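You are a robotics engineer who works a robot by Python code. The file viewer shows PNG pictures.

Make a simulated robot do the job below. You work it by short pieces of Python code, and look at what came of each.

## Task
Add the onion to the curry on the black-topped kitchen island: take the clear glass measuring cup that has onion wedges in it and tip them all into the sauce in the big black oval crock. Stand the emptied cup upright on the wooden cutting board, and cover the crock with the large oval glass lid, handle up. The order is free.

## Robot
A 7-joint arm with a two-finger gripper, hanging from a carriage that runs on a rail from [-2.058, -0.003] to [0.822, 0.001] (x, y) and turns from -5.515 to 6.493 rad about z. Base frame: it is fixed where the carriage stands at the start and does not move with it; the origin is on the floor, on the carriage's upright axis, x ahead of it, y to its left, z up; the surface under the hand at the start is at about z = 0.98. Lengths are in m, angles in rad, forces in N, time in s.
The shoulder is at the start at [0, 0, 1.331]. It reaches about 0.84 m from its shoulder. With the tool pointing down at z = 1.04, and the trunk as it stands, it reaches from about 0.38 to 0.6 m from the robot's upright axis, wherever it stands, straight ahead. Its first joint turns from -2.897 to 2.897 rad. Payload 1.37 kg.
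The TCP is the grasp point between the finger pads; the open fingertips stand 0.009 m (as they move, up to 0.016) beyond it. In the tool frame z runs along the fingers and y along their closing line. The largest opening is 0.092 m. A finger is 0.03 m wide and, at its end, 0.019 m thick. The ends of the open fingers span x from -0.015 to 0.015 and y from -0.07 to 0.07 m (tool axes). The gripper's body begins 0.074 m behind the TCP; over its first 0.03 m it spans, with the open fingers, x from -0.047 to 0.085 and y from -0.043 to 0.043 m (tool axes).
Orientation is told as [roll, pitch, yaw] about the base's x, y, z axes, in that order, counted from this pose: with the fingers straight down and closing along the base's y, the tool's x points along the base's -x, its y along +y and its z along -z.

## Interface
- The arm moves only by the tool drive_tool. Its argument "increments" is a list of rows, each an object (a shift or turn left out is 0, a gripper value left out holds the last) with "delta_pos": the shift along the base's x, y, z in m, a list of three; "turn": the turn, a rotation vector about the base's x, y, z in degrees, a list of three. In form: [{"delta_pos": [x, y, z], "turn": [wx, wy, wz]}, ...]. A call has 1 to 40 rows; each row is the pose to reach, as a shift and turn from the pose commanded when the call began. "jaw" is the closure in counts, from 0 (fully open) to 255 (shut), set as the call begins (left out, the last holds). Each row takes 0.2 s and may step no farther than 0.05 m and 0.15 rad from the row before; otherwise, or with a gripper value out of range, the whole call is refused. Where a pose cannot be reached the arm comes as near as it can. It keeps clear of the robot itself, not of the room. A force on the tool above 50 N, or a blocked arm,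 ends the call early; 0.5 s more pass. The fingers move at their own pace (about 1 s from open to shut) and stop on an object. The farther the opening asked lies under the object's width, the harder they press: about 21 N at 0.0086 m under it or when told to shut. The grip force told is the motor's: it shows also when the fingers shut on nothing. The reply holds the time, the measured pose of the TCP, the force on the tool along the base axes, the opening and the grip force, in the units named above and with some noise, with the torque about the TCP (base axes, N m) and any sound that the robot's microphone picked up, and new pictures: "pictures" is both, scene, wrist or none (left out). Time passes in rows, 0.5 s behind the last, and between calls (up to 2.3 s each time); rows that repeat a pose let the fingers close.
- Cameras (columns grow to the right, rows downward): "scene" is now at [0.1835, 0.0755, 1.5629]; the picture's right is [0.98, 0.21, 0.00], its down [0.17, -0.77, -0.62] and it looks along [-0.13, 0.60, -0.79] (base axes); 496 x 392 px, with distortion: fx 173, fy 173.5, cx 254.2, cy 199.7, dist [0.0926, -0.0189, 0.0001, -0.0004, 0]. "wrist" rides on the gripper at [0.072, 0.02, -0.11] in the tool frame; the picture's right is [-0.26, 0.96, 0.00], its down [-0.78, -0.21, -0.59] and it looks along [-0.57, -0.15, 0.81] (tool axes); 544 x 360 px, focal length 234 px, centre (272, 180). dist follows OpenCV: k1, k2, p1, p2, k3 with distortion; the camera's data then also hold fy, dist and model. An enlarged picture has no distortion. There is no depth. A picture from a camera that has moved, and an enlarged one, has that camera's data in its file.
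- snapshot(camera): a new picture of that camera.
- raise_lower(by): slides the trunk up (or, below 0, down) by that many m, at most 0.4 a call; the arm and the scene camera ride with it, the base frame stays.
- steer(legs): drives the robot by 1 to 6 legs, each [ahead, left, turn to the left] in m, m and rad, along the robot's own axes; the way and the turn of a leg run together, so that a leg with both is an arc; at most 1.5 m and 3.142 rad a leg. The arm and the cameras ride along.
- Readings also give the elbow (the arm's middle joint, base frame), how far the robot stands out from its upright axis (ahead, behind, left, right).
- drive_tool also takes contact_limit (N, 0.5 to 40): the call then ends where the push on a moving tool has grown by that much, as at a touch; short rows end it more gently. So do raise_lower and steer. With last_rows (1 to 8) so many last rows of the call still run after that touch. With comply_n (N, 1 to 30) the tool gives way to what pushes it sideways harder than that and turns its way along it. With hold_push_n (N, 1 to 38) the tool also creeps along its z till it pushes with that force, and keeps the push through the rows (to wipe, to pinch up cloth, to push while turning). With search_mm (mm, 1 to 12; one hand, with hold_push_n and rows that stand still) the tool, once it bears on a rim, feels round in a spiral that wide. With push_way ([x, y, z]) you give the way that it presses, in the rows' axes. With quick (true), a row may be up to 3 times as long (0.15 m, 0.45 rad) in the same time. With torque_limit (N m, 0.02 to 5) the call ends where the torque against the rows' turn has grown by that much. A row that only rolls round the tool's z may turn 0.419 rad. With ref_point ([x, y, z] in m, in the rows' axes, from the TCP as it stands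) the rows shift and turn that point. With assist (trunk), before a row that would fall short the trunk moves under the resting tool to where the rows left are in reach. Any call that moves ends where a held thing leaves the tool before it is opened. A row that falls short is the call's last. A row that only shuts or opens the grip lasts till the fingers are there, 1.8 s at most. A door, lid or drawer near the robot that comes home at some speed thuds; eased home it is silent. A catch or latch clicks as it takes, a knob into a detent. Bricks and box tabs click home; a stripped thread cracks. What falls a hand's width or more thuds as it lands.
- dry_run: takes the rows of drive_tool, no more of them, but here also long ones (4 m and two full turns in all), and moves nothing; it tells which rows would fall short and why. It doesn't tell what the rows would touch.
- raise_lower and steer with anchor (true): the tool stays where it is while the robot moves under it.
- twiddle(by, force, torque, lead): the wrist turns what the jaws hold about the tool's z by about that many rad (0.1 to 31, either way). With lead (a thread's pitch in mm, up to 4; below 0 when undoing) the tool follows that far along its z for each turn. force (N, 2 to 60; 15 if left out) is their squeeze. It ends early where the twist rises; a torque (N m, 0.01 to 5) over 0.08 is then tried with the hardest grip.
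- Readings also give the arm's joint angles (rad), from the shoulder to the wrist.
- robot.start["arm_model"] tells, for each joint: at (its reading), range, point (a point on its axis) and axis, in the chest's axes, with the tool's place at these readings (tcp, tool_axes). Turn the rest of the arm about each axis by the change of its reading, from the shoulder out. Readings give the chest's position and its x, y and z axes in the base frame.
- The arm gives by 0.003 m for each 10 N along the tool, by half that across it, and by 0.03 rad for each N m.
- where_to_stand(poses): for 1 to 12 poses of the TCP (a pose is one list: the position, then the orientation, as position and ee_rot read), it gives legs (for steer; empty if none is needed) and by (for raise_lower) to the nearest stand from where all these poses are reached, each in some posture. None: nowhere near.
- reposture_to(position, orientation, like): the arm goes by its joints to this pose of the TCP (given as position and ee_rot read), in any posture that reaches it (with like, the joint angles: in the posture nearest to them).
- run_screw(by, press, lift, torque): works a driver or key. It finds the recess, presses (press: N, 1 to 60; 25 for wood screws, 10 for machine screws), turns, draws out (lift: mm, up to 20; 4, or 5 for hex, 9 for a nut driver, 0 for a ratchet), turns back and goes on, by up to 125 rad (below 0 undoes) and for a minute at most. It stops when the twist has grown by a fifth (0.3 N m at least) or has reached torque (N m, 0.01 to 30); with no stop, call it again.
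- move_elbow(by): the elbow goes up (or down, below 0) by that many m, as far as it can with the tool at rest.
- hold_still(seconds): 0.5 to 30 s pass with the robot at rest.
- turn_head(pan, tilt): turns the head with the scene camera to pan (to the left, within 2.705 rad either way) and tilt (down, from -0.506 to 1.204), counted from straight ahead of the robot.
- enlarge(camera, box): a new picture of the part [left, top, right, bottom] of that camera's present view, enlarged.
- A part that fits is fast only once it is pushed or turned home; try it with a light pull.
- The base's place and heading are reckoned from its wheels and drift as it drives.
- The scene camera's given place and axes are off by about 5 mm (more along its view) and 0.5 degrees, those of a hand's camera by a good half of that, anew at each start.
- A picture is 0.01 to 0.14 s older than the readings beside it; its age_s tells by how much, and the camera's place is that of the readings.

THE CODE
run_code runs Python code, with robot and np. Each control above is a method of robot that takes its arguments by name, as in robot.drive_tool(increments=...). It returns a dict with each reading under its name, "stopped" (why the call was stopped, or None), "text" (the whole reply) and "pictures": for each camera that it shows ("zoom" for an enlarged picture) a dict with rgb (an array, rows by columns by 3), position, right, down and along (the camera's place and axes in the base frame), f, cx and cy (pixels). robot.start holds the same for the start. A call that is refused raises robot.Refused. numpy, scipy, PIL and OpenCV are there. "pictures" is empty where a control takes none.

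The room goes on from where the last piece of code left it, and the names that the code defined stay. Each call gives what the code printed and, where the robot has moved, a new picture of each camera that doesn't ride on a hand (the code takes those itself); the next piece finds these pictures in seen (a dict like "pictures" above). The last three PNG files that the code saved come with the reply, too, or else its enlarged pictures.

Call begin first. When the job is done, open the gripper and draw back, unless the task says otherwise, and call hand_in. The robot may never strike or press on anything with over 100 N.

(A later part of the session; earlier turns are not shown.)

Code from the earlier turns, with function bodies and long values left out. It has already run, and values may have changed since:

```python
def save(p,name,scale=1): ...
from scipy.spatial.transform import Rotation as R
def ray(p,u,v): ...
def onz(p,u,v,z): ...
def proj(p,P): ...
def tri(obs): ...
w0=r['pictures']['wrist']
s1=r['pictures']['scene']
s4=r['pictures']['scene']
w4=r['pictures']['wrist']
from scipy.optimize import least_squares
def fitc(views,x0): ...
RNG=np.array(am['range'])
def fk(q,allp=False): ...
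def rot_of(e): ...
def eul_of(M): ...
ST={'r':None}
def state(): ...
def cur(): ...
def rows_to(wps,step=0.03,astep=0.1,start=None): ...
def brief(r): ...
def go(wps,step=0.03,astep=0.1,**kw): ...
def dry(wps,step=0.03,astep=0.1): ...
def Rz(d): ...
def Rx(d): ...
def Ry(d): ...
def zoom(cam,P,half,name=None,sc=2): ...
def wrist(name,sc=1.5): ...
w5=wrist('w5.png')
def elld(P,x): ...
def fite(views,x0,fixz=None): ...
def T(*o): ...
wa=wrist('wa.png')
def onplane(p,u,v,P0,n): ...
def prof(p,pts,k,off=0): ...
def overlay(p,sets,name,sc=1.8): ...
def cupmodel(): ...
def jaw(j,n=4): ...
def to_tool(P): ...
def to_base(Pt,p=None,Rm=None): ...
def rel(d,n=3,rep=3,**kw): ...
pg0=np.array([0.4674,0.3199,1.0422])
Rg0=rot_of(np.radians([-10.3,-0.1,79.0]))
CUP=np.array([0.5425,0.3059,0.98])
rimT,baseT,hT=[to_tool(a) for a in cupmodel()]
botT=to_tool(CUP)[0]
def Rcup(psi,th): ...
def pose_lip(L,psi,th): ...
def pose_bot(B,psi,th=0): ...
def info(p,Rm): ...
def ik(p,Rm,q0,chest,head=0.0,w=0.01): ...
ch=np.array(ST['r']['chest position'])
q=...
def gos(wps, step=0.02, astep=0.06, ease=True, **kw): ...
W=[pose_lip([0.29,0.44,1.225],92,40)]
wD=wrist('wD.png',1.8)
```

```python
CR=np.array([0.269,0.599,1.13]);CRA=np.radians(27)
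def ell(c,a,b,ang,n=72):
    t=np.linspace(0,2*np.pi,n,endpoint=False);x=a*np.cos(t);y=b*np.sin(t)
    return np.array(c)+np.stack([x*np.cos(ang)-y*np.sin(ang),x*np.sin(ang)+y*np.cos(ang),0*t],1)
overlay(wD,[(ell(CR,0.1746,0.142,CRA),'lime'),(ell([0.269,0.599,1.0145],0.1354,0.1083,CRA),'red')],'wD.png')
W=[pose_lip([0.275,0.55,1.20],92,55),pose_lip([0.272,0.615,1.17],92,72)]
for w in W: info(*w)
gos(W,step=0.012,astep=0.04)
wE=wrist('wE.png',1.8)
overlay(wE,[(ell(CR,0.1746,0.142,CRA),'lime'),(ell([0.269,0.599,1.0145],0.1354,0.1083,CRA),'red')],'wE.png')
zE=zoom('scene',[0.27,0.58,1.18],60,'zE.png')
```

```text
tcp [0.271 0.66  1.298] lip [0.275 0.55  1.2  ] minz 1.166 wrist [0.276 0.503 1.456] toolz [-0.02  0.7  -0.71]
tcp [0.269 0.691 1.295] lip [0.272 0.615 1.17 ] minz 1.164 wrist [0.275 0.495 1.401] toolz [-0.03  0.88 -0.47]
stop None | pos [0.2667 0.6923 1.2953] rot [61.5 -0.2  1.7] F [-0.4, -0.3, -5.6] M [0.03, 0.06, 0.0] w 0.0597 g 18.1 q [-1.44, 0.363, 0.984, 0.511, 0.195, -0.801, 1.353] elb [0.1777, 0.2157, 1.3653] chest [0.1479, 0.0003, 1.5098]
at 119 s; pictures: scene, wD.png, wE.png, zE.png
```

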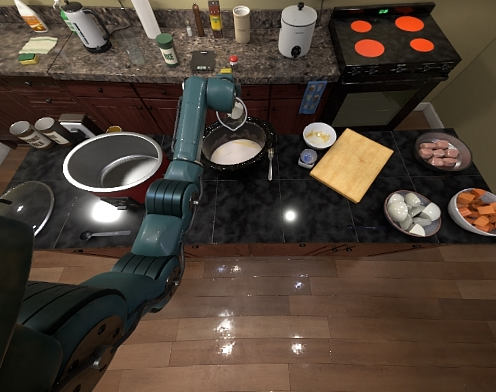

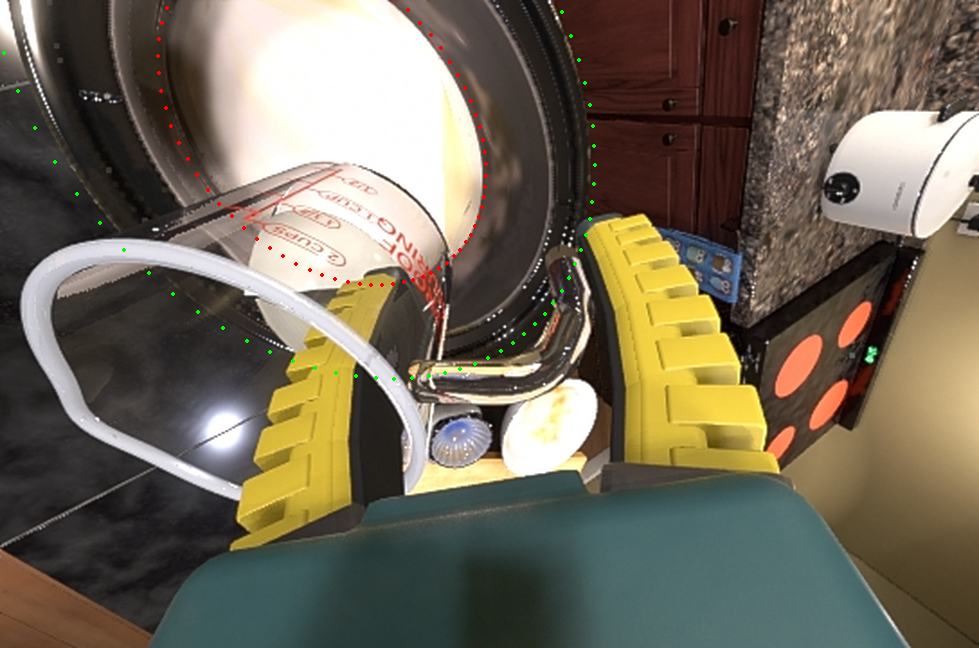

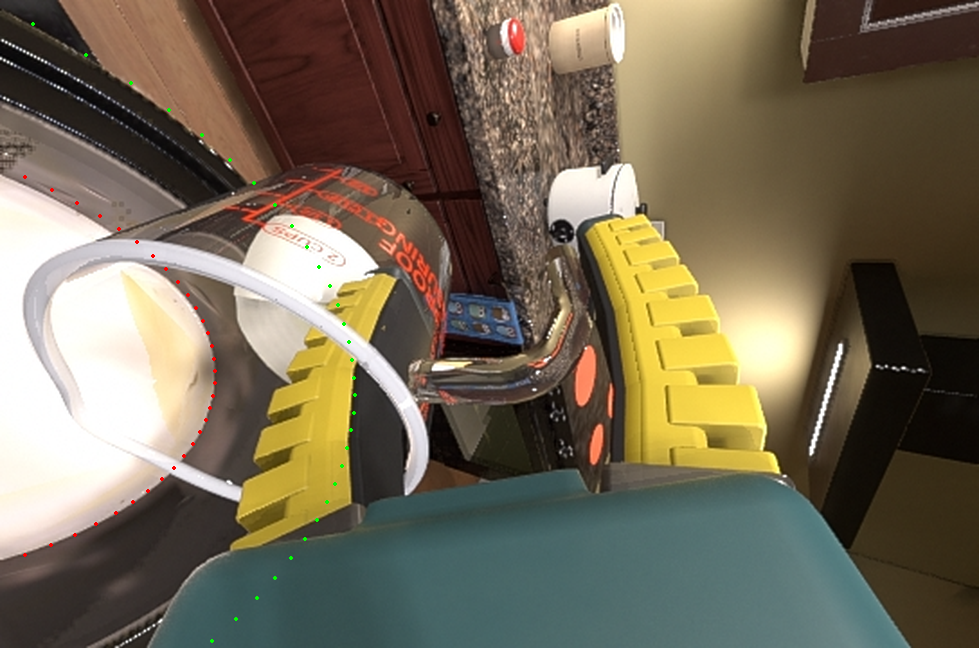

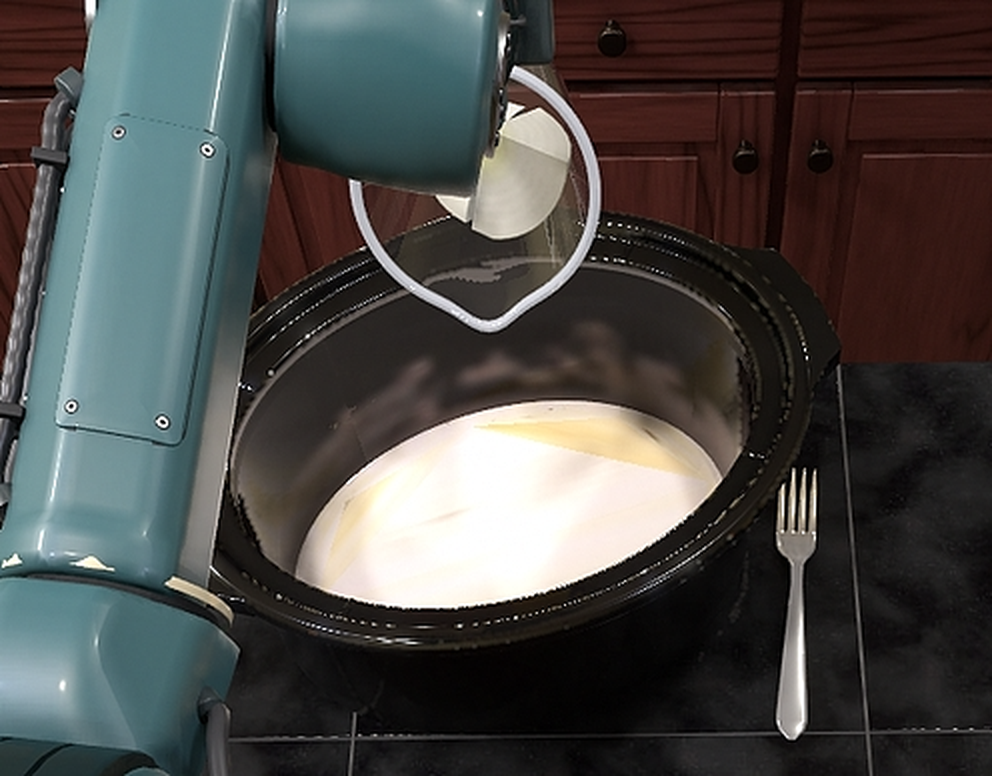

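```python
W=[pose_lip([0.272,0.617,1.15],92,88),pose_lip([0.272,0.617,1.133],92,104)]
for w in W: info(*w)
gos(W,step=0.008,astep=0.025)
r=robot.hold_still(seconds=1);ST['r']=r;brief(r)
wF=wrist('wF.png',1.8)
zF=zoom('scene',[0.27,0.58,1.15],60,'zF.png')
```

```text
tcp [0.27  0.656 1.292] lip [0.272 0.617 1.15 ] minz 1.15 wrist [0.277 0.438 1.339] toolz [-0.03  0.98 -0.21]
tcp [0.271 0.615 1.28 ] lip [0.272 0.617 1.133] minz 1.133 wrist [0.279 0.393 1.265] toolz [-0.03  1.    0.06]
stop None | pos [0.2719 0.6136 1.2793] rot [93.7  0.1  1.9] F [-0.1, 0.4, -5.5] M [-0.19, 0.03, -0.02] w 0.0575 g 18.8 q [-1.337, -0.127, 0.845, 1.131, 0.922, -0.34, 0.698] elb [0.1727, 0.1065, 1.2659] chest [0.147, -0.0013, 1.5141]
   >> heard: thud
stop None | pos [0.2715 0.6153 1.2797] rot [93.7  0.1  1.9] F [-0.6, 0.4, -5.9] M [-0.17, 0.05, -0.01] w 0.0575 g 19.7 q [-1.337, -0.129, 0.846, 1.133, 0.918, -0.342, 0.7] elb [0.1727, 0.1065, 1.2659] chest [0.1471, -0.0012, 1.5141]
   >> mean force: [0.23, 0.1, -5.45]
at 125 s; pictures: scene, wF.png, zF.png
```

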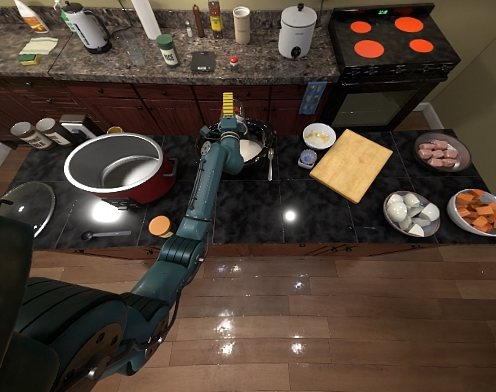

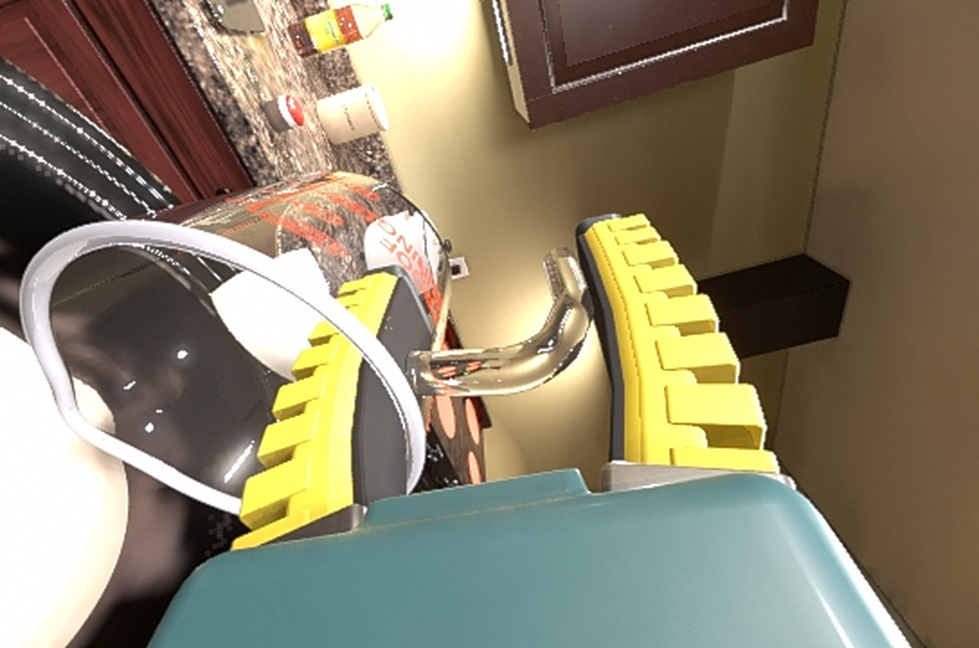

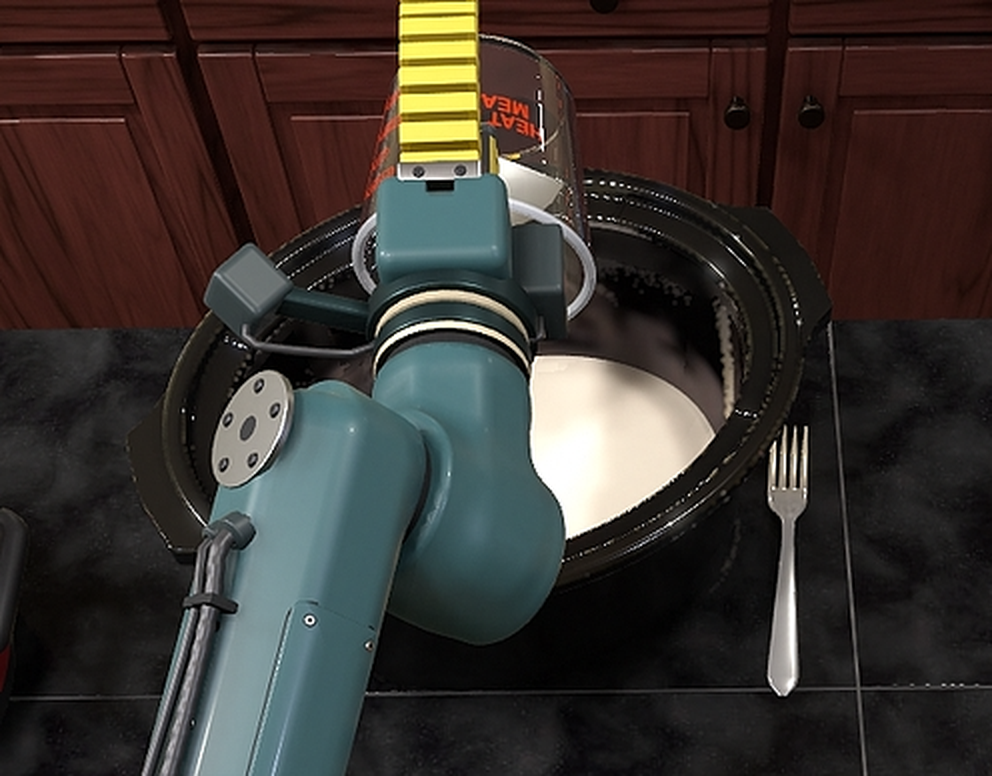

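```python
W=[pose_lip([0.272,0.617,1.135],92,117)]
for w in W: info(*w)
gos(W,step=0.008,astep=0.025)
r=robot.hold_still(seconds=1);ST['r']=r;brief(r)
wG=wrist('wG.png',1.8)
zG=zoom('scene',[0.27,0.58,1.15],60,'zG.png')
```

```text
tcp [0.273 0.582 1.278] lip [0.272 0.617 1.135] minz 1.135 wrist [0.28  0.369 1.214] toolz [-0.03  0.96  0.29]
stop None | pos [0.2728 0.5806 1.2781] rot [106.6   0.1   1.9] F [-0.3, 0.1, -4.8] M [-0.26, 0.01, 0.0] w 0.0575 g 19.0 q [-1.215, -0.01, 0.36, 1.504, 1.653, -0.375, 0.031] elb [0.1775, 0.0822, 1.2259] chest [0.1471, -0.0012, 1.5141]
   >> heard: thud
stop None | pos [0.2728 0.5807 1.2781] rot [106.6   0.1   1.9] F [-0.3, 0.3, -5.5] M [-0.26, 0.01, -0.02] w 0.0575 g 19.2 q [-1.215, -0.01, 0.36, 1.504, 1.653, -0.375, 0.033] elb [0.1775, 0.0822, 1.2259] chest [0.1471, -0.0012, 1.5141]
   >> mean force: [-0.04, 0.32, -4.92]
at 129 s; pictures: scene, wG.png, zG.png
```

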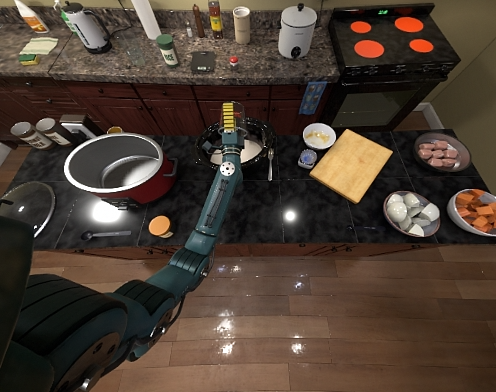

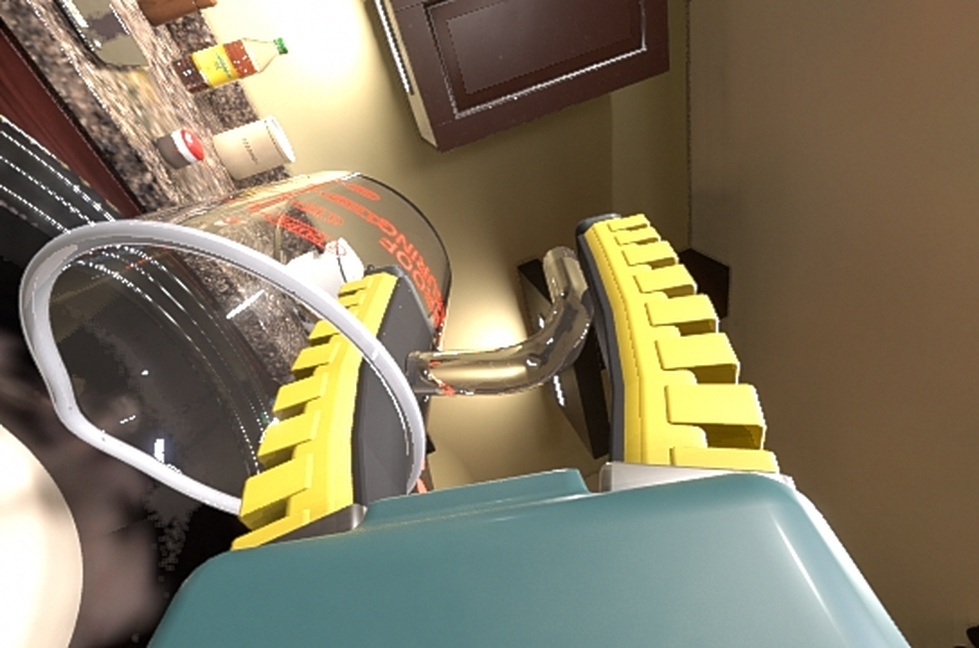

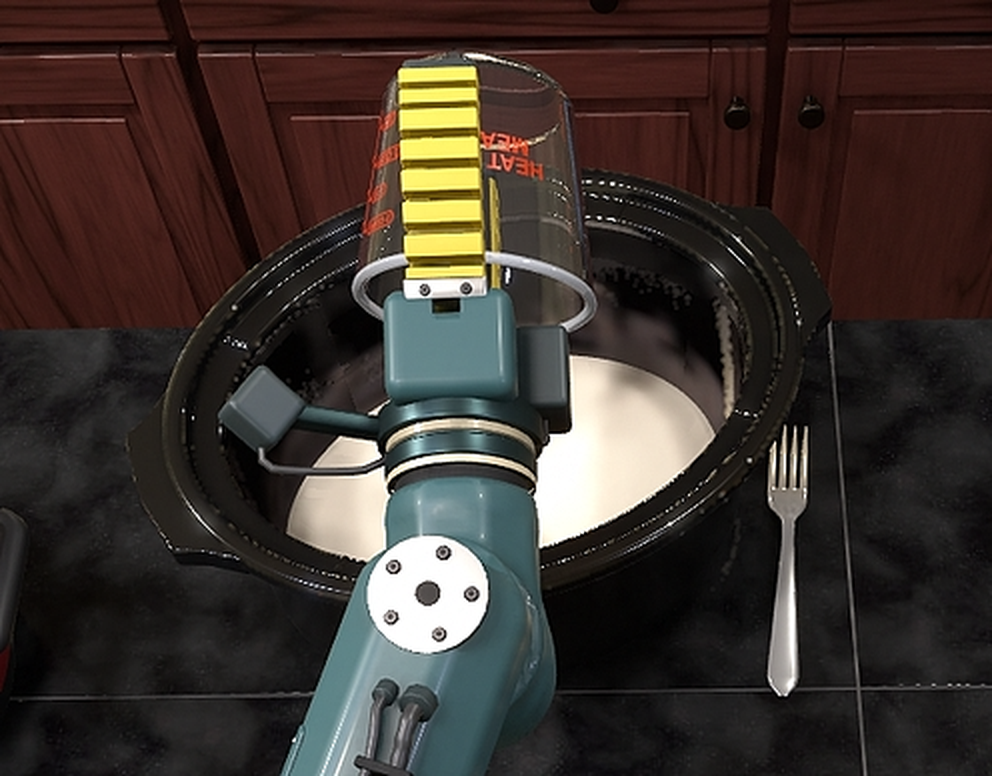

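```python
W=[pose_lip([0.272,0.61,1.165],92,100),pose_lip([0.275,0.58,1.19],92,82),pose_lip([0.30,0.50,1.20],92,75)]
for w in W: info(*w)
gos(W,step=0.01,astep=0.03)
wH=wrist('wH.png',1.8)
overlay(wH,[(to_base(rimT),'lime'),(to_base(baseT),'cyan'),(to_base(hT),'red')],'wH.png')
zH=zoom('scene',[0.27,0.58,1.15],60,'zH.png')
```

```text
tcp [0.271 0.618 1.312] lip [0.272 0.61  1.165] minz 1.165 wrist [0.279 0.396 1.313] toolz [-0.03  1.   -0.01]
tcp [0.273 0.633 1.327] lip [0.275 0.58  1.19 ] minz 1.19 wrist [0.28  0.422 1.397] toolz [-0.03  0.95 -0.31]
tcp [0.297 0.57  1.329] lip [0.3 0.5 1.2] minz 1.199 wrist [0.304 0.368 1.425] toolz [-0.03  0.9  -0.43]
stop None | pos [0.2969 0.5694 1.33  ] rot [65.   0.1  2. ] F [0.1, 0.3, -5.3] M [0.0, 0.01, 0.0] w 0.0575 g 19.6 q [-1.312, -0.25, 1.326, 1.014, 0.319, -0.997, 1.265] elb [0.1761, 0.1104, 1.3241] chest [0.1481, -0.0016, 1.5201]
at 136 s; pictures: scene, wH.png, zH.png
```

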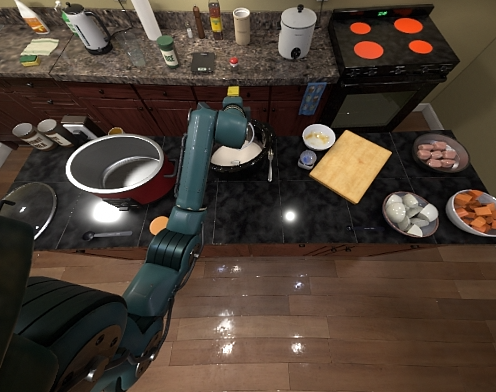

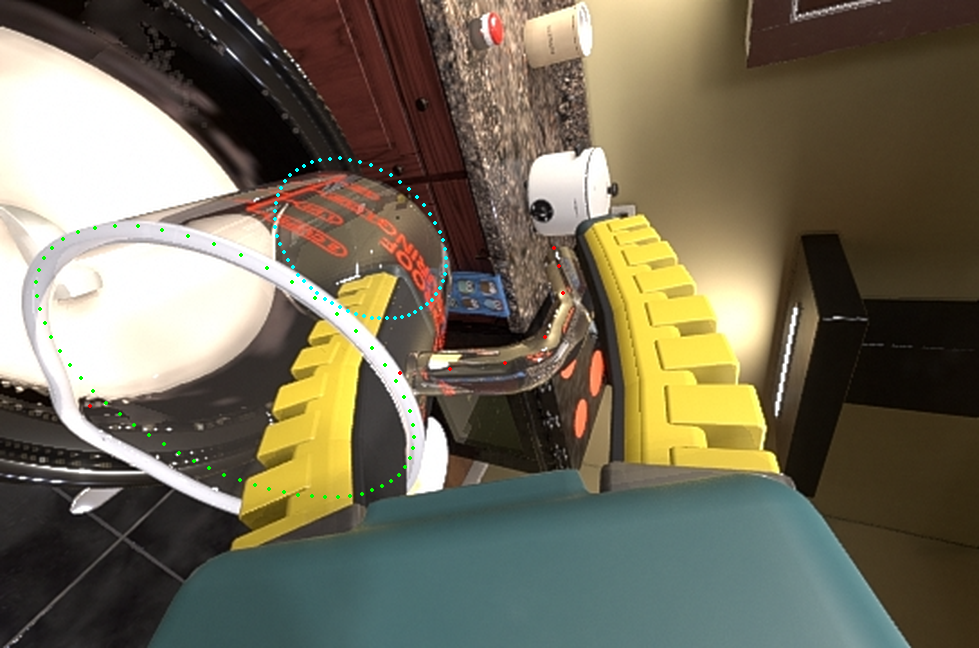

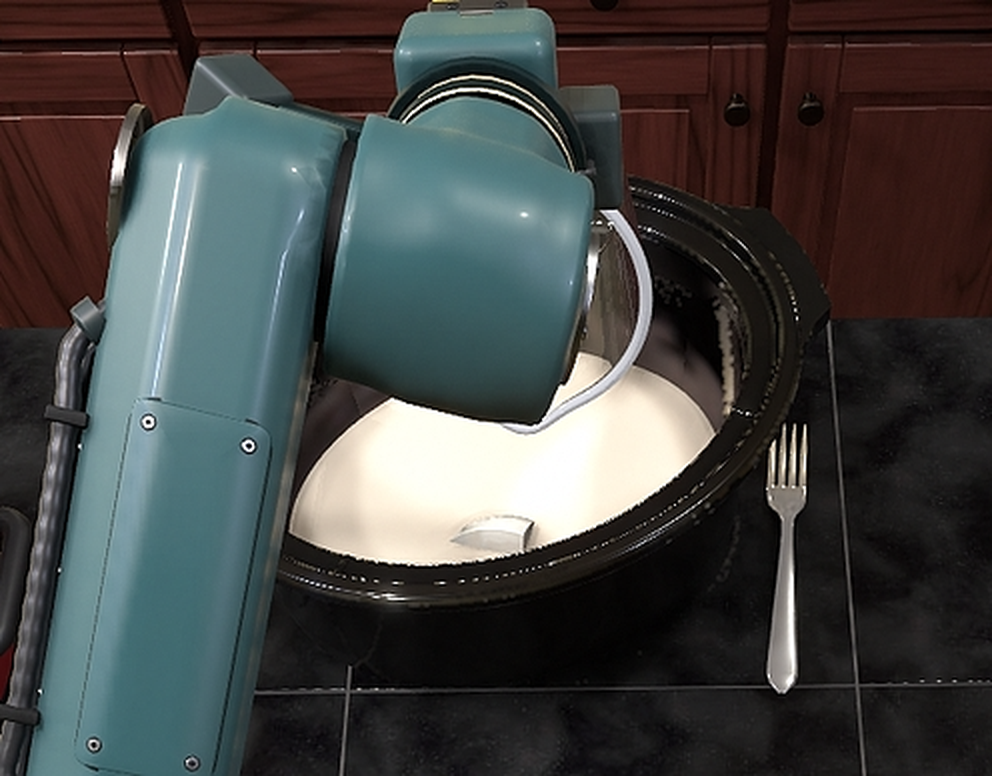

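```python
camT={'position':np.array([0.072,0.02,-0.11]),'f':234.4,'cx':272.,'cy':180.}
p_,R_=np.array(robot.start['position']),rot_of(robot.start['ee_rot'])
camT['position']=(w0['position']-p_)@R_
for k_ in('right','down','along'): camT[k_]=np.array(w0[k_])@R_
print(camT)
def fitcup(rimpx,spout,hend,hroot,txt,txtT=None,k=1.8):
    a=np.linspace(0,2*np.pi,400)
    rimD=to_tool(CUP+np.stack([0.0565*np.cos(a),0.0565*np.sin(a),0*a+0.096],1))
    def tf(P,x): return R.from_rotvec(x[:3]).apply(P)+x[3:]
    def res(x):
        pr=proj(camT,tf(rimD,x))*k
        o=[np.min(np.linalg.norm(pr-np.array(q),axis=1)) for q in rimpx]
        o+=list((proj(camT,tf(hT[[7]],x))[0]*k-spout)*0.7)+list(proj(camT,tf(hT[[6]],x))[0]*k-hend)
        if txtT is not None: o+=list((proj(camT,tf(txtT,x))*k-np.array(txt)).ravel())
        return np.array(o)
    s=least_squares(res,np.zeros(6),diff_step=None,x_scale=[1,1,1,.05,.05,.05],jac='3-point'); return s.x,np.abs(s.fun).mean()
rB=[(120,252),(70,262),(42,290),(37,320),(180,259),(240,281),(300,310),(360,352),(400,397),(418,445),(412,485),(150,463),(200,485)]
rH=[(130,232),(80,241),(45,268),(35,310),(180,236),(240,258),(300,292),(360,342),(398,390),(416,440),(412,485),(160,470),(200,490)]
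xB,e=fitcup(rB,(88,424),(562,253),None,None);print(np.degrees(xB[:3]),xB[3:],e)
# printed marks on the wall as extra points
def onwall(u,v,x):
    o,d=ray(camT,u/1.8,v/1.8); Ri=R.from_rotvec(x[:3]).inv(); o=Ri.apply(o-x[3:]);d=Ri.apply(d)
    for t in np.arange(0.05,0.25,0.0002):
        P=o+d*t; B=P@Rg0.T+pg0-CUP
        if B[2]<0.096 and np.hypot(B[0],B[1])<0.0445+0.0135*B[2]/0.096: return P
tB=[(334,169),(257,222),(345,262),(375,192)];tH=[(329,176),(259,211),(345,253),(377,195)]
txtT=np.array([onwall(*t,xB) for t in tB])
xH,e=fitcup(rH,(80,423),(560,255),None,tH,txtT);print(np.degrees(xH[:3]),xH[3:],e)
dR=R.from_rotvec(xH[:3])*R.from_rotvec(xB[:3]).inv(); dt=xH[3:]-dR.apply(xB[3:]); print('shift in grip',np.degrees(dR.as_rotvec()),dt)
wH['T']=1
overlay({**camT,'rgb':wH['rgb']},[(R.from_rotvec(xH[:3]).apply(a)+xH[3:],c) for a,c in[(rimT,'lime'),(baseT,'cyan'),(hT,'red'),(txtT,'blue')]],'wH.png')
for n,(u,v) in dict(nl=(738,487),far=(819,406),near=(873,584),right=(944,480)).items(): print(n,onz(s1,u/2,v/2,0.998))
for n,(u,v) in dict(nl=(558,352),far=(636,264),near=(641,405),right=(719,311)).items(): print(n,onz(s4,u/2,v/2,0.998))
print(tri([(w5,765/1.5,102/1.5),(wa,434/1.5,88/1.5)]),tri([(w4,469/1.5,388/1.5),(wa,650/1.5,186/1.5)]))
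```

```text
{'position': array([ 0.0728,  0.0196, -0.1094]), 'f': 234.4, 'cx': 272.0, 'cy': 180.0, 'right': array([-0.2626,  0.9648, -0.0006]), 'down': array([-0.7793, -0.2124, -0.5896]), 'along': array([-0.569 , -0.1544,  0.8077])}
[ 0.5948 -0.6386 -1.851 ] [ 0.0011  0.0021 -0.0037] 2.341255159094539
[ 1.4575 -4.1564 -1.5068] [ 0.0024  0.0019 -0.0023] 1.7347838008650158
shift in grip [ 0.804  -3.5328  0.3298] [ 0.0011 -0.0003  0.0013]
nl [0.6175 0.5245 0.998 ]
far [0.8534 0.811  0.998 ]
near [0.8147 0.3781 0.998 ]
right [1.0403 0.6446 0.998 ]
nl [0.6224 0.5234 0.998 ]
far [0.8537 0.8041 0.998 ]
near [0.8048 0.379  0.998 ]
right [1.039  0.6403 0.998 ]
(array([0.6331, 0.5181, 0.9789]), [0.0016991290150797235, 0.0016991290150798338]) (array([0.821 , 0.3538, 0.9893]), [0.0013010415742258032, 0.0013010415742258378])
at 136 s; pictures: wH.png
```

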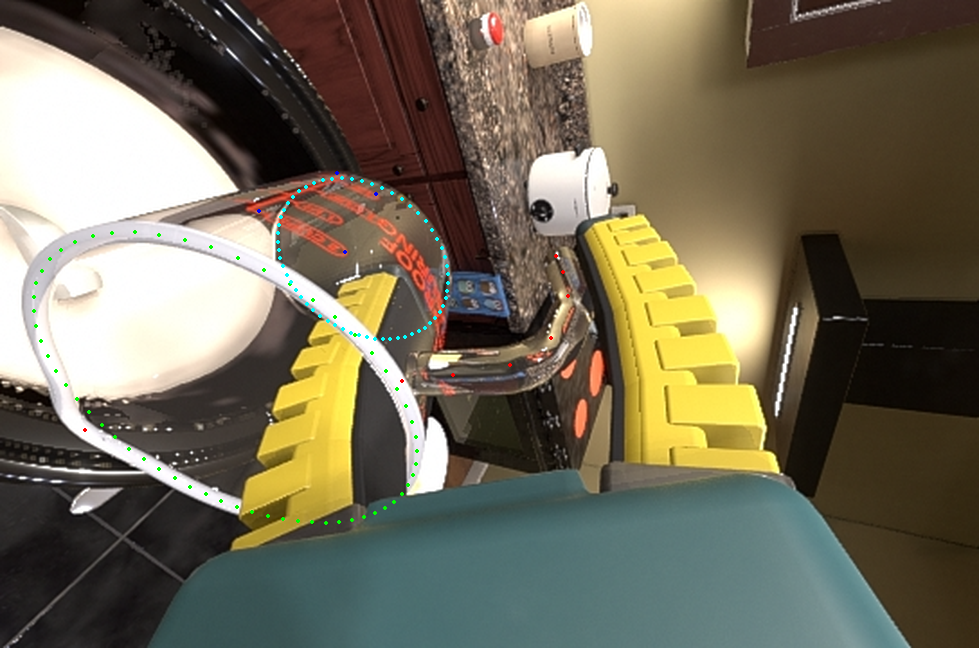

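```python
# update in-hand pose
rimT0,baseT0,hT0,botT0,Rg00=rimT.copy(),baseT.copy(),hT.copy(),botT.copy(),Rg0.copy()
rimT,baseT,hT=[dR.apply(a)+dt for a in (rimT0,baseT0,hT0)]; lipT=hT[-1]; botT=dR.apply(botT0)+dt; Rg0=Rg00@dR.as_matrix().T
def pose_low(xy,psi,th,zmin):
    p,Rm=pose_bot([xy[0],xy[1],1.0],psi,th); m=(np.vstack([rimT,baseT,hT])@Rm.T+p)[:,2].min()
    return p+[0,0,zmin-m],Rm
WA=[pose_low([0.44,0.46],108,70,1.19),pose_low([0.52,0.38],120,65,1.17)]
WB=[pose_low([0.53,0.36],125,60,1.03),pose_low([0.53,0.36],130,50,1.0)]
WC=[pose_low([0.535,0.355],135,35,0.993),pose_low([0.54,0.35],140,17,0.99),pose_low([0.545,0.345],145,0,0.99)]
q=np.array(ST['r']['joint angles']);ch=np.array(ST['r']['chest position'])
for w in WA+WB+WC:
    info(*w); q,e=ik(*w,q,ch); print('    ',q.round(2),round(e,4),'cam',(w[0]+w[1]@[0.085,0.02,-0.11]).round(3))
dry(WA+WB+WC,0.05,0.14)
```

```text
tcp [0.451 0.429 1.323] lip [0.475 0.353 1.199] minz 1.19 wrist [0.523 0.248 1.432] toolz [-0.33  0.81 -0.49]
     [-0.66 -0.    1.24  0.91  1.   -1.64  0.66] 0.0 cam [0.404 0.318 1.396]
tcp [0.533 0.359 1.304] lip [0.578 0.28  1.188] minz 1.17 wrist [0.636 0.207 1.43 ] toolz [-0.46  0.68 -0.57]
     [-0.46  0.46  0.9   0.65  1.06 -1.92  0.35] 0.0 cam [0.507 0.247 1.385]
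tcp [0.54  0.347 1.164] lip [0.597 0.265 1.056] minz 1.03 wrist [0.649 0.214 1.305] toolz [-0.49  0.6  -0.63]
     [-0.48  0.62  0.52  0.52  0.89 -1.79 -0.02] 0.0 cam [0.519 0.24  1.252]
tcp [0.53  0.361 1.131] lip [0.605 0.271 1.042] minz 1.0 wrist [0.633 0.259 1.3  ] toolz [-0.46  0.46 -0.76]
     [-0.58  0.69  0.42  0.49  0.7  -1.74 -0.07] 0.0 cam [0.508 0.265 1.231]
tcp [0.517 0.374 1.111] lip [0.612 0.278 1.056] minz 0.993 wrist [0.594 0.316 1.312] toolz [-0.35  0.26 -0.9 ]
     [-0.72  0.66  0.44  0.52  0.44 -1.71 -0.04] 0.0 cam [0.484 0.296 1.224]
tcp [0.498 0.386 1.083] lip [0.61  0.291 1.073] minz 0.99 wrist [0.529 0.377 1.304] toolz [-0.14  0.04 -0.99]
     [-0.89  0.62  0.43  0.53  0.13 -1.64  0.02] 0.0 cam [0.444 0.329 1.2  ]
tcp [0.482 0.39  1.051] lip [0.599 0.307 1.084] minz 0.99 wrist [0.46  0.422 1.271] toolz [ 0.1  -0.14 -0.98]
     [-1.05  0.61  0.35  0.5  -0.16 -1.53  0.1 ] 0.0 cam [0.406 0.347 1.161]
every row is in reach
at 136 s; pictures: scene
```

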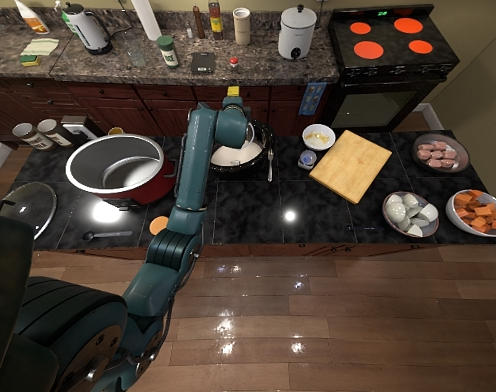

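```python
r=gos(WA,step=0.012,astep=0.04)
if r and r['width']>0.055: r=gos(WB,step=0.012,astep=0.04)
wI=wrist('wI.png',1.8)
zI=zoom('scene',[0.27,0.6,1.08],50,'zI.png')
```

```text
stop None | pos [0.5319 0.3589 1.3023] rot [55.8  1.5 33.1] F [0.6, 0.1, -6.1] M [0.07, 0.07, 0.04] w 0.0575 g 19.2 q [-0.457, 0.452, 0.93, 0.62, 1.054, -1.916, 0.33] elb [0.3519, 0.1006, 1.3826] chest [0.148, -0.0015, 1.5201]
stop None | pos [0.5315 0.3599 1.1314] rot [40.7  2.8 42.4] F [0.1, 0.0, -4.9] M [0.14, 0.1, 0.03] w 0.0575 g 19.6 q [-0.576, 0.707, 0.426, 0.464, 0.7, -1.733, -0.079] elb [0.362, 0.1434, 1.3666] chest [0.148, -0.0015, 1.5201]
at 147 s; pictures: scene, wI.png, zI.png
```

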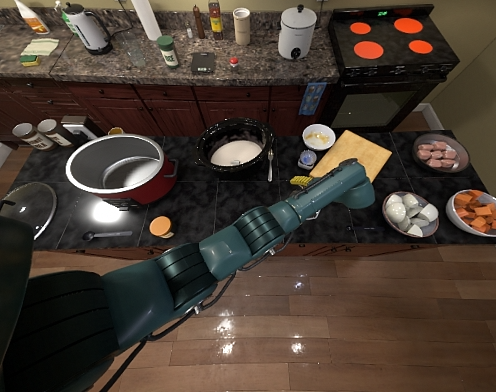

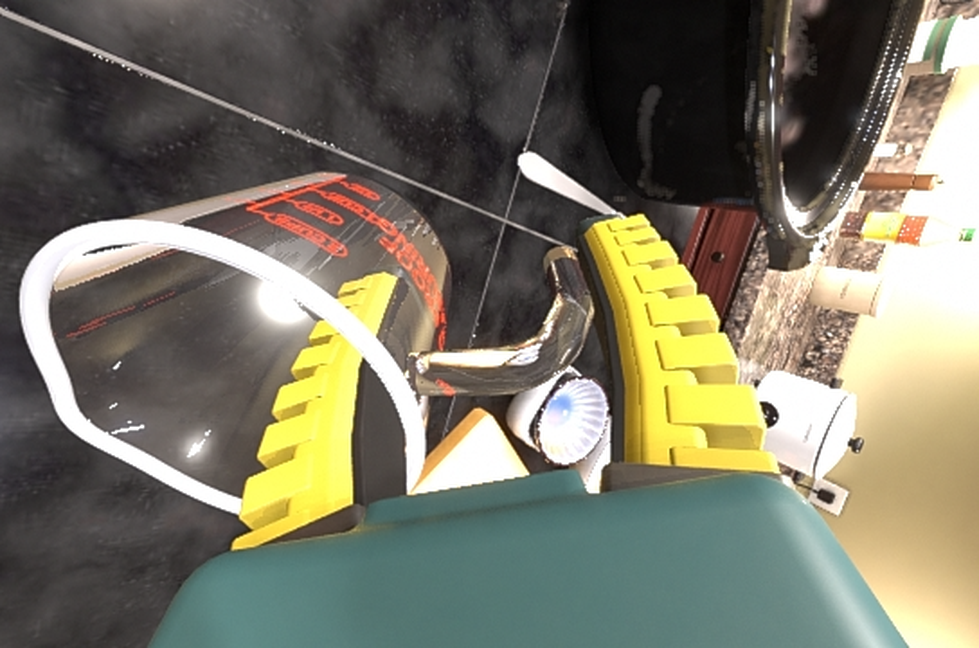

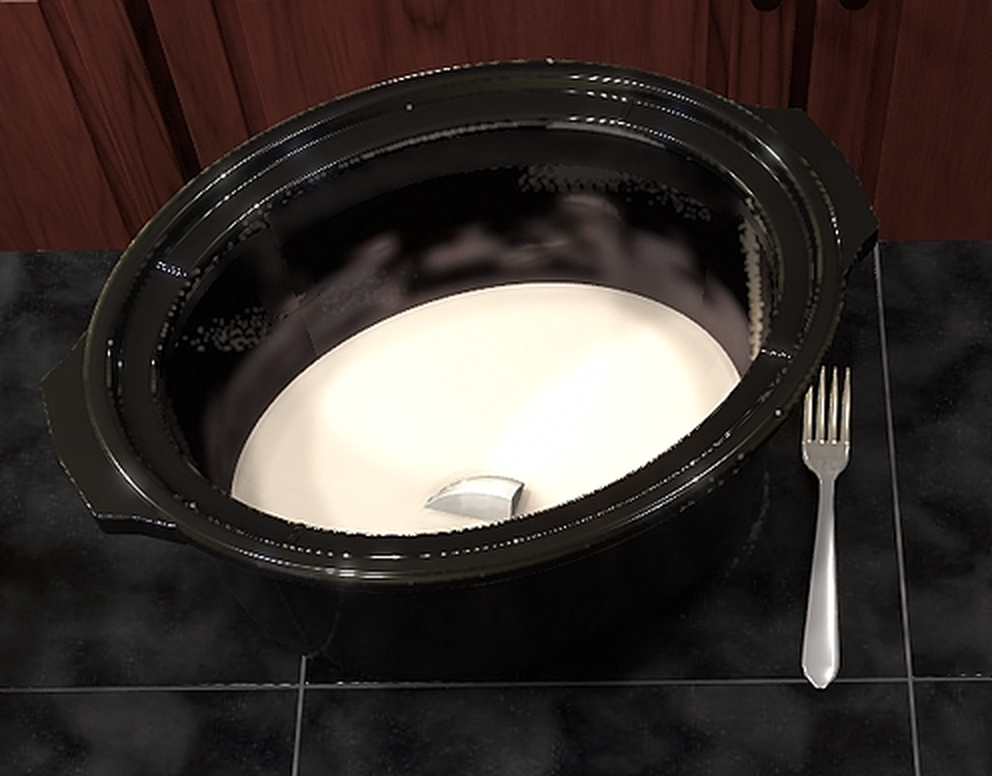

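```python
r=gos(WC,step=0.008,astep=0.035)
r=robot.hold_still(seconds=2);ST['r']=r;brief(r)
wJ=wrist('wJ.png',1.8)
print(to_base(baseT)[:,2].min(),to_base(baseT)[:,2].max())
```

```text
stop None | pos [0.482  0.391  1.0502] rot [-9.7  3.4 54.9] F [-0.4, -0.2, -4.0] M [0.21, 0.3, 0.01] w 0.0575 g 18.5 q [-1.051, 0.6, 0.367, 0.478, -0.161, -1.52, 0.101] elb [0.2656, 0.2063, 1.3299] chest [0.1479, -0.0015, 1.5201]
stop None | pos [0.4822 0.391  1.0502] rot [-9.6  3.4 54.9] F [0.3, 0.2, -5.2] M [0.18, 0.28, -0.01] w 0.0575 g 19.3 q [-1.049, 0.6, 0.367, 0.478, -0.161, -1.52, 0.101] elb [0.2656, 0.2063, 1.3299] chest [0.148, -0.0015, 1.5201]
   >> mean force: [-0.03, 0.1, -4.99]
0.9888925012543233 0.9890178950502212
at 155 s; pictures: scene, wJ.png
```

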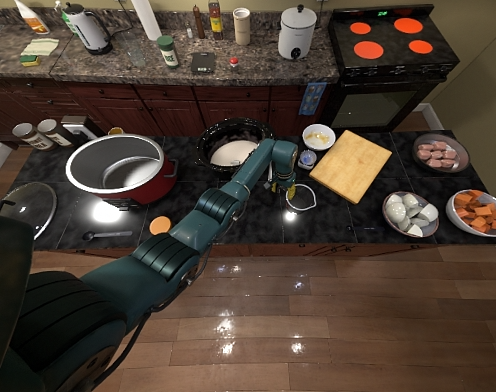

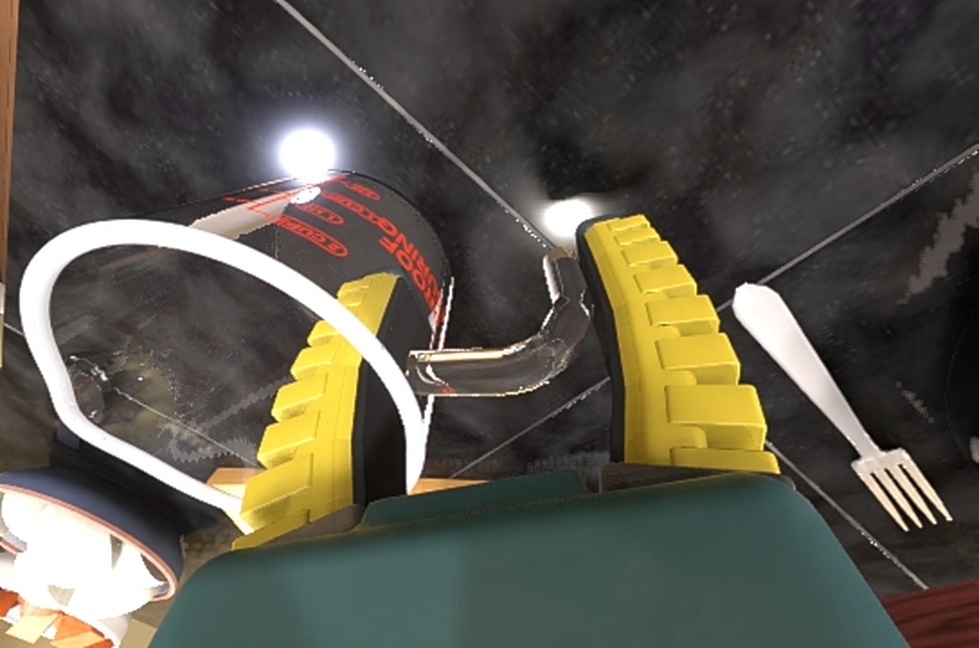

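```python
r=robot.steer(legs=[[0.36,0,0]],anchor=True);ST['r']=r;brief(r);print(r['robot x, y, heading'])
r=robot.hold_still(seconds=0.5);ST['r']=r
WD=[pose_bot([0.58,0.36,1.025],160),pose_bot([0.70,0.43,1.025],190),pose_bot([0.81,0.535,1.025],215),pose_bot([0.81,0.535,0.99],215)]
for w in WD: info(*w)
dry(WD,0.05,0.14)
wK=wrist('wK.png',1.8)
```

```text
stop None | pos [0.4895 0.3908 1.0502] rot [-9.7  3.5 54.8] F [-0.1, -0.3, -5.8] M [0.16, 0.3, 0.0] w 0.0575 g 19.5 q [-1.826, -0.003, 0.726, 0.953, -0.066, -1.843, 0.85] elb [0.48, 0.1256, 1.2702] chest [0.5133, 0.0, 1.5201]
[0.5095, -0.0002, -0.007]
tcp [0.508 0.387 1.088] lip [0.642 0.337 1.121] minz 1.027 wrist [0.478 0.412 1.308] toolz [ 0.13 -0.11 -0.98]
tcp [0.624 0.417 1.088] lip [0.765 0.442 1.121] minz 1.027 wrist [0.586 0.424 1.308] toolz [ 0.17 -0.03 -0.98]
tcp [0.747 0.491 1.088] lip [0.864 0.573 1.121] minz 1.027 wrist [0.709 0.481 1.308] toolz [ 0.17  0.05 -0.98]
tcp [0.747 0.491 1.053] lip [0.864 0.573 1.086] minz 0.992 wrist [0.709 0.481 1.273] toolz [ 0.17  0.05 -0.98]
every row is in reach
at 164 s; pictures: scene, wK.png
```

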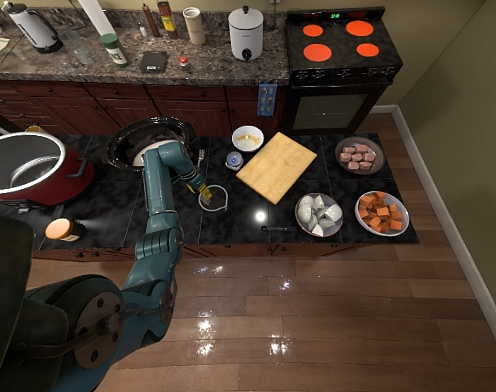

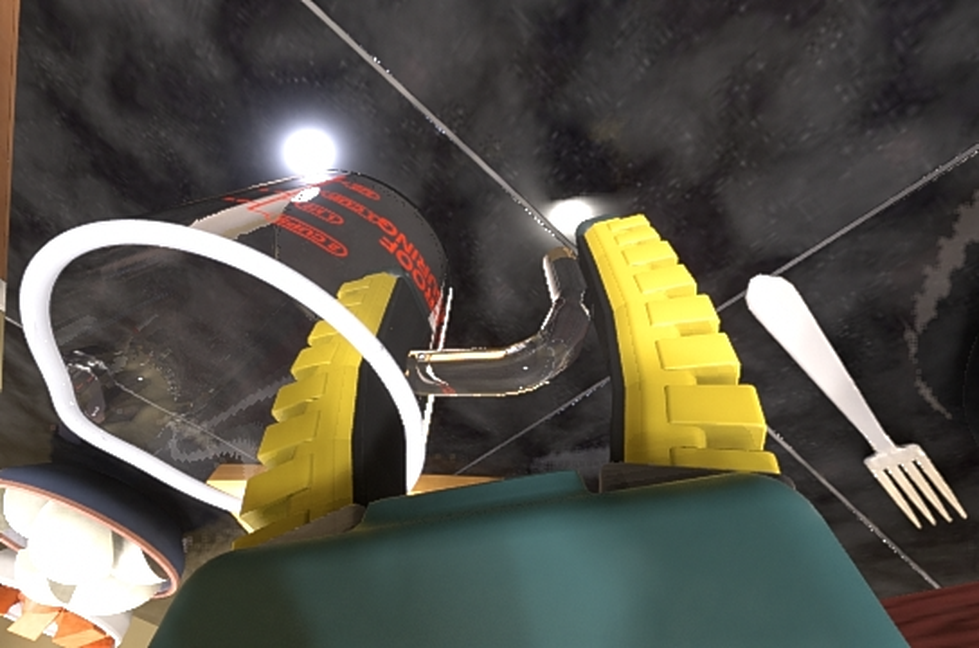

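```python
WD=[pose_bot([0.575,0.355,1.033],160),pose_bot([0.70,0.43,1.033],190),pose_bot([0.81,0.535,1.033],215)]
r=gos(WD,step=0.012,astep=0.05)
wL=wrist('wL.png',1.8)
zL=zoom('scene',[0.81,0.55,1.03],55,'zL.png')
```

```text
stop None | pos [0.745  0.4918 1.0947] rot [ -9.6   3.8 125. ] F [-0.4, 0.9, -5.0] M [-0.2, 0.28, 0.04] w 0.0575 g 19.2 q [-1.306, 0.487, 0.527, 0.593, -0.157, -1.524, -0.881] elb [0.5708, 0.2148, 1.3302] chest [0.5132, -0.0001, 1.5201]
at 171 s; pictures: scene, wL.png, zL.png
```

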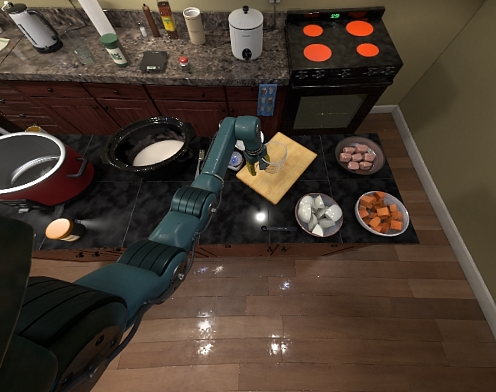

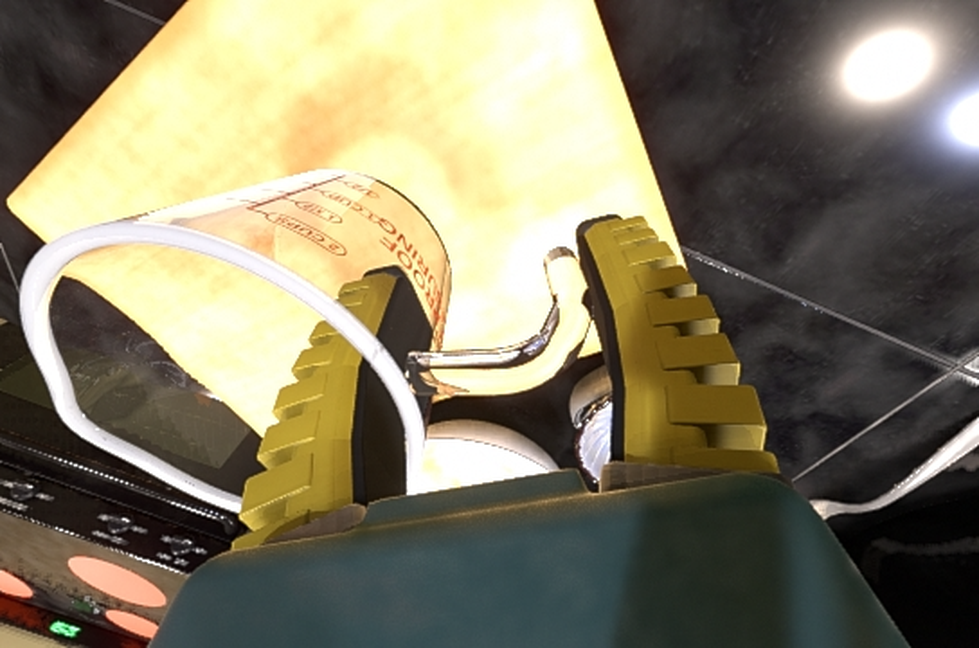

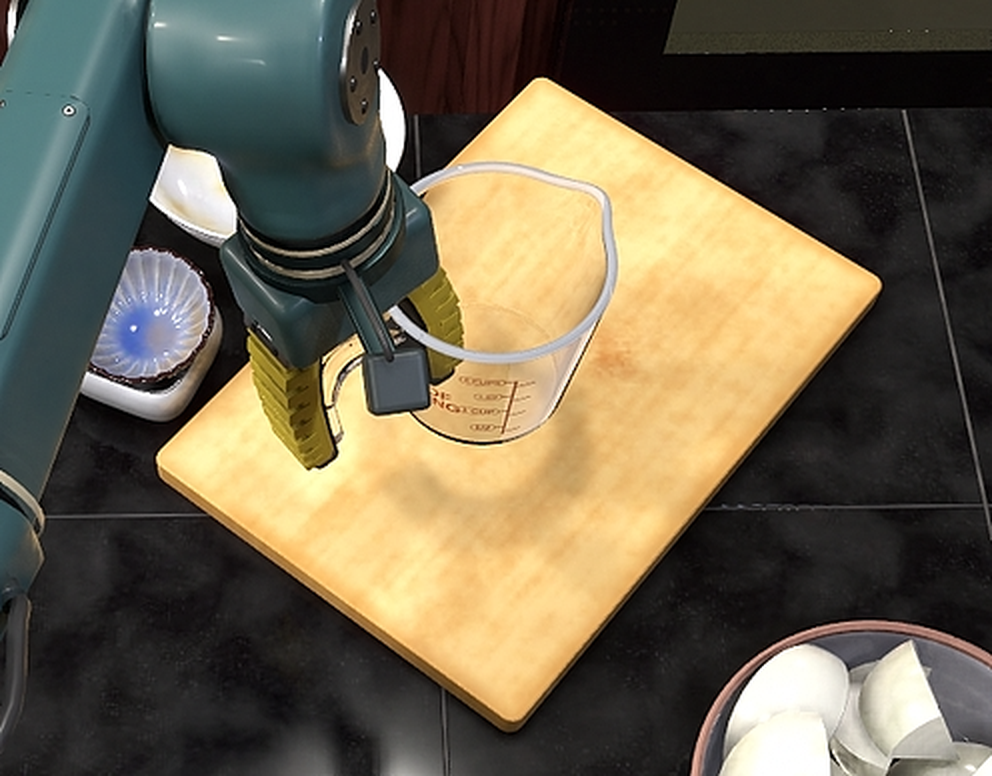

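```python
gos([pose_bot([0.82,0.55,1.018],215)],step=0.008)
r=go([pose_bot([0.82,0.55,0.988],215)],step=0.0015,contact_limit=3)
r=robot.hold_still(seconds=1);ST['r']=r;brief(r)
print(to_base(baseT)[:,2].min(),to_base(baseT)[:,2].max())
```

```text
stop None | pos [0.7562 0.5055 1.0839] rot [ -9.4   3.2 124.4] F [-0.2, 0.1, -4.4] M [-0.23, 0.3, 0.01] w 0.0575 g 19.2 q [-1.288, 0.634, 0.403, 0.482, -0.147, -1.426, -0.874] elb [0.5788, 0.2341, 1.3452] chest [0.5132, 0.0, 1.5201]
stop stopped in row 19: the force on the tool changed by as much as was asked; the commanded pose now lies on the row's line, as far along as the tool got | pos [0.7567 0.5056 1.0603] rot [ -9.4   3.2 124.4] F [0.1, -0.2, -4.1] M [-0.22, 0.25, 0.01] w 0.0575 g 19.5 q [-1.288, 0.675, 0.326, 0.436, -0.148, -1.347, -0.862] elb [0.5839, 0.2392, 1.3452] chest [0.5133, 0.0, 1.5201]
stop None | pos [0.7572 0.5058 1.0602] rot [ -9.5   3.  124.4] F [-0.7, -0.1, -3.5] M [-0.21, 0.25, -0.02] w 0.0575 g 18.9 q [-1.288, 0.675, 0.326, 0.435, -0.148, -1.346, -0.862] elb [0.5834, 0.2369, 1.3464] chest [0.5132, 0.0, 1.5201]
   >> mean force: [-0.73, 0.13, -3.77]
0.9984647152935171 0.9991390751481176
at 177 s; pictures: scene
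```

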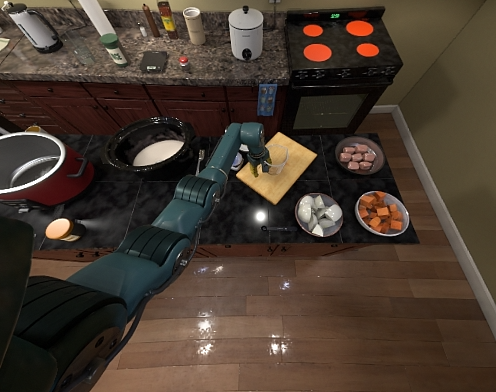

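```python
for i in range(4):
    r=rel([0,0,-0.001],n=1,rep=4)
    mf=[l for l in r['text'].split('\n') if 'mean force' in l][0]; fz=float(mf.split(',')[-1].strip(' ]'))
    if fz>-1.0: break
jaw(92,4);jaw(75,4);jaw(40,5)
wM=wrist('wM.png',1.8)
```

```text
stop None | pos [0.7572 0.5058 1.0602] rot [ -9.5   3.  124.4] F [-1.1, -0.7, -4.3] M [-0.22, 0.28, 0.03] w 0.0575 g 19.2 q [-1.288, 0.675, 0.326, 0.436, -0.148, -1.346, -0.862] elb [0.5834, 0.2369, 1.3464] chest [0.5132, 0.0, 1.5201]
   >> mean force: [-0.61, -0.24, -3.25]
stop None | pos [0.7578 0.5069 1.0586] rot [ -9.6   3.2 124.4] F [-2.1, -0.8, 2.7] M [-0.16, 0.16, -0.01] w 0.0575 g 18.8 q [-1.288, 0.681, 0.321, 0.433, -0.152, -1.339, -0.86] elb [0.5853, 0.2394, 1.3418] chest [0.5133, 0.0001, 1.5202]
   >> mean force: [-1.51, -1.54, 1.24]
stop None | pos [0.758  0.5066 1.0589] rot [ -9.3   3.3 124.8] F [1.6, 0.8, 2.0] M [-0.04, 0.02, -0.02] w 0.0606 g 2.2 q [-1.288, 0.686, 0.319, 0.428, -0.15, -1.342, -0.867] elb [0.5821, 0.2414, 1.3475] chest [0.5136, 0.0003, 1.5202]
   >> mean force: [0.6, 0.22, -0.03]
stop None | pos [0.7555 0.5056 1.0584] rot [ -9.3   3.3 124.8] F [1.4, 0.3, -0.1] M [-0.04, 0.01, 0.02] w 0.0663 g 1.7 q [-1.288, 0.686, 0.318, 0.428, -0.15, -1.34, -0.867] elb [0.5803, 0.2411, 1.3435] chest [0.5134, 0.0002, 1.5201]
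   >> mean force: [0.67, 0.21, 0.31]
stop None | pos [0.7555 0.5056 1.0584] rot [ -9.3   3.3 124.8] F [0.0, -0.3, -0.2] M [0.01, 0.01, 0.0] w 0.078 g 1.0 q [-1.288, 0.686, 0.318, 0.428, -0.15, -1.34, -0.867] elb [0.5803, 0.2411, 1.3435] chest [0.5134, 0.0002, 1.5201]
   >> mean force: [0.23, 0.18, 0.06]
at 184 s; pictures: scene, wM.png
```

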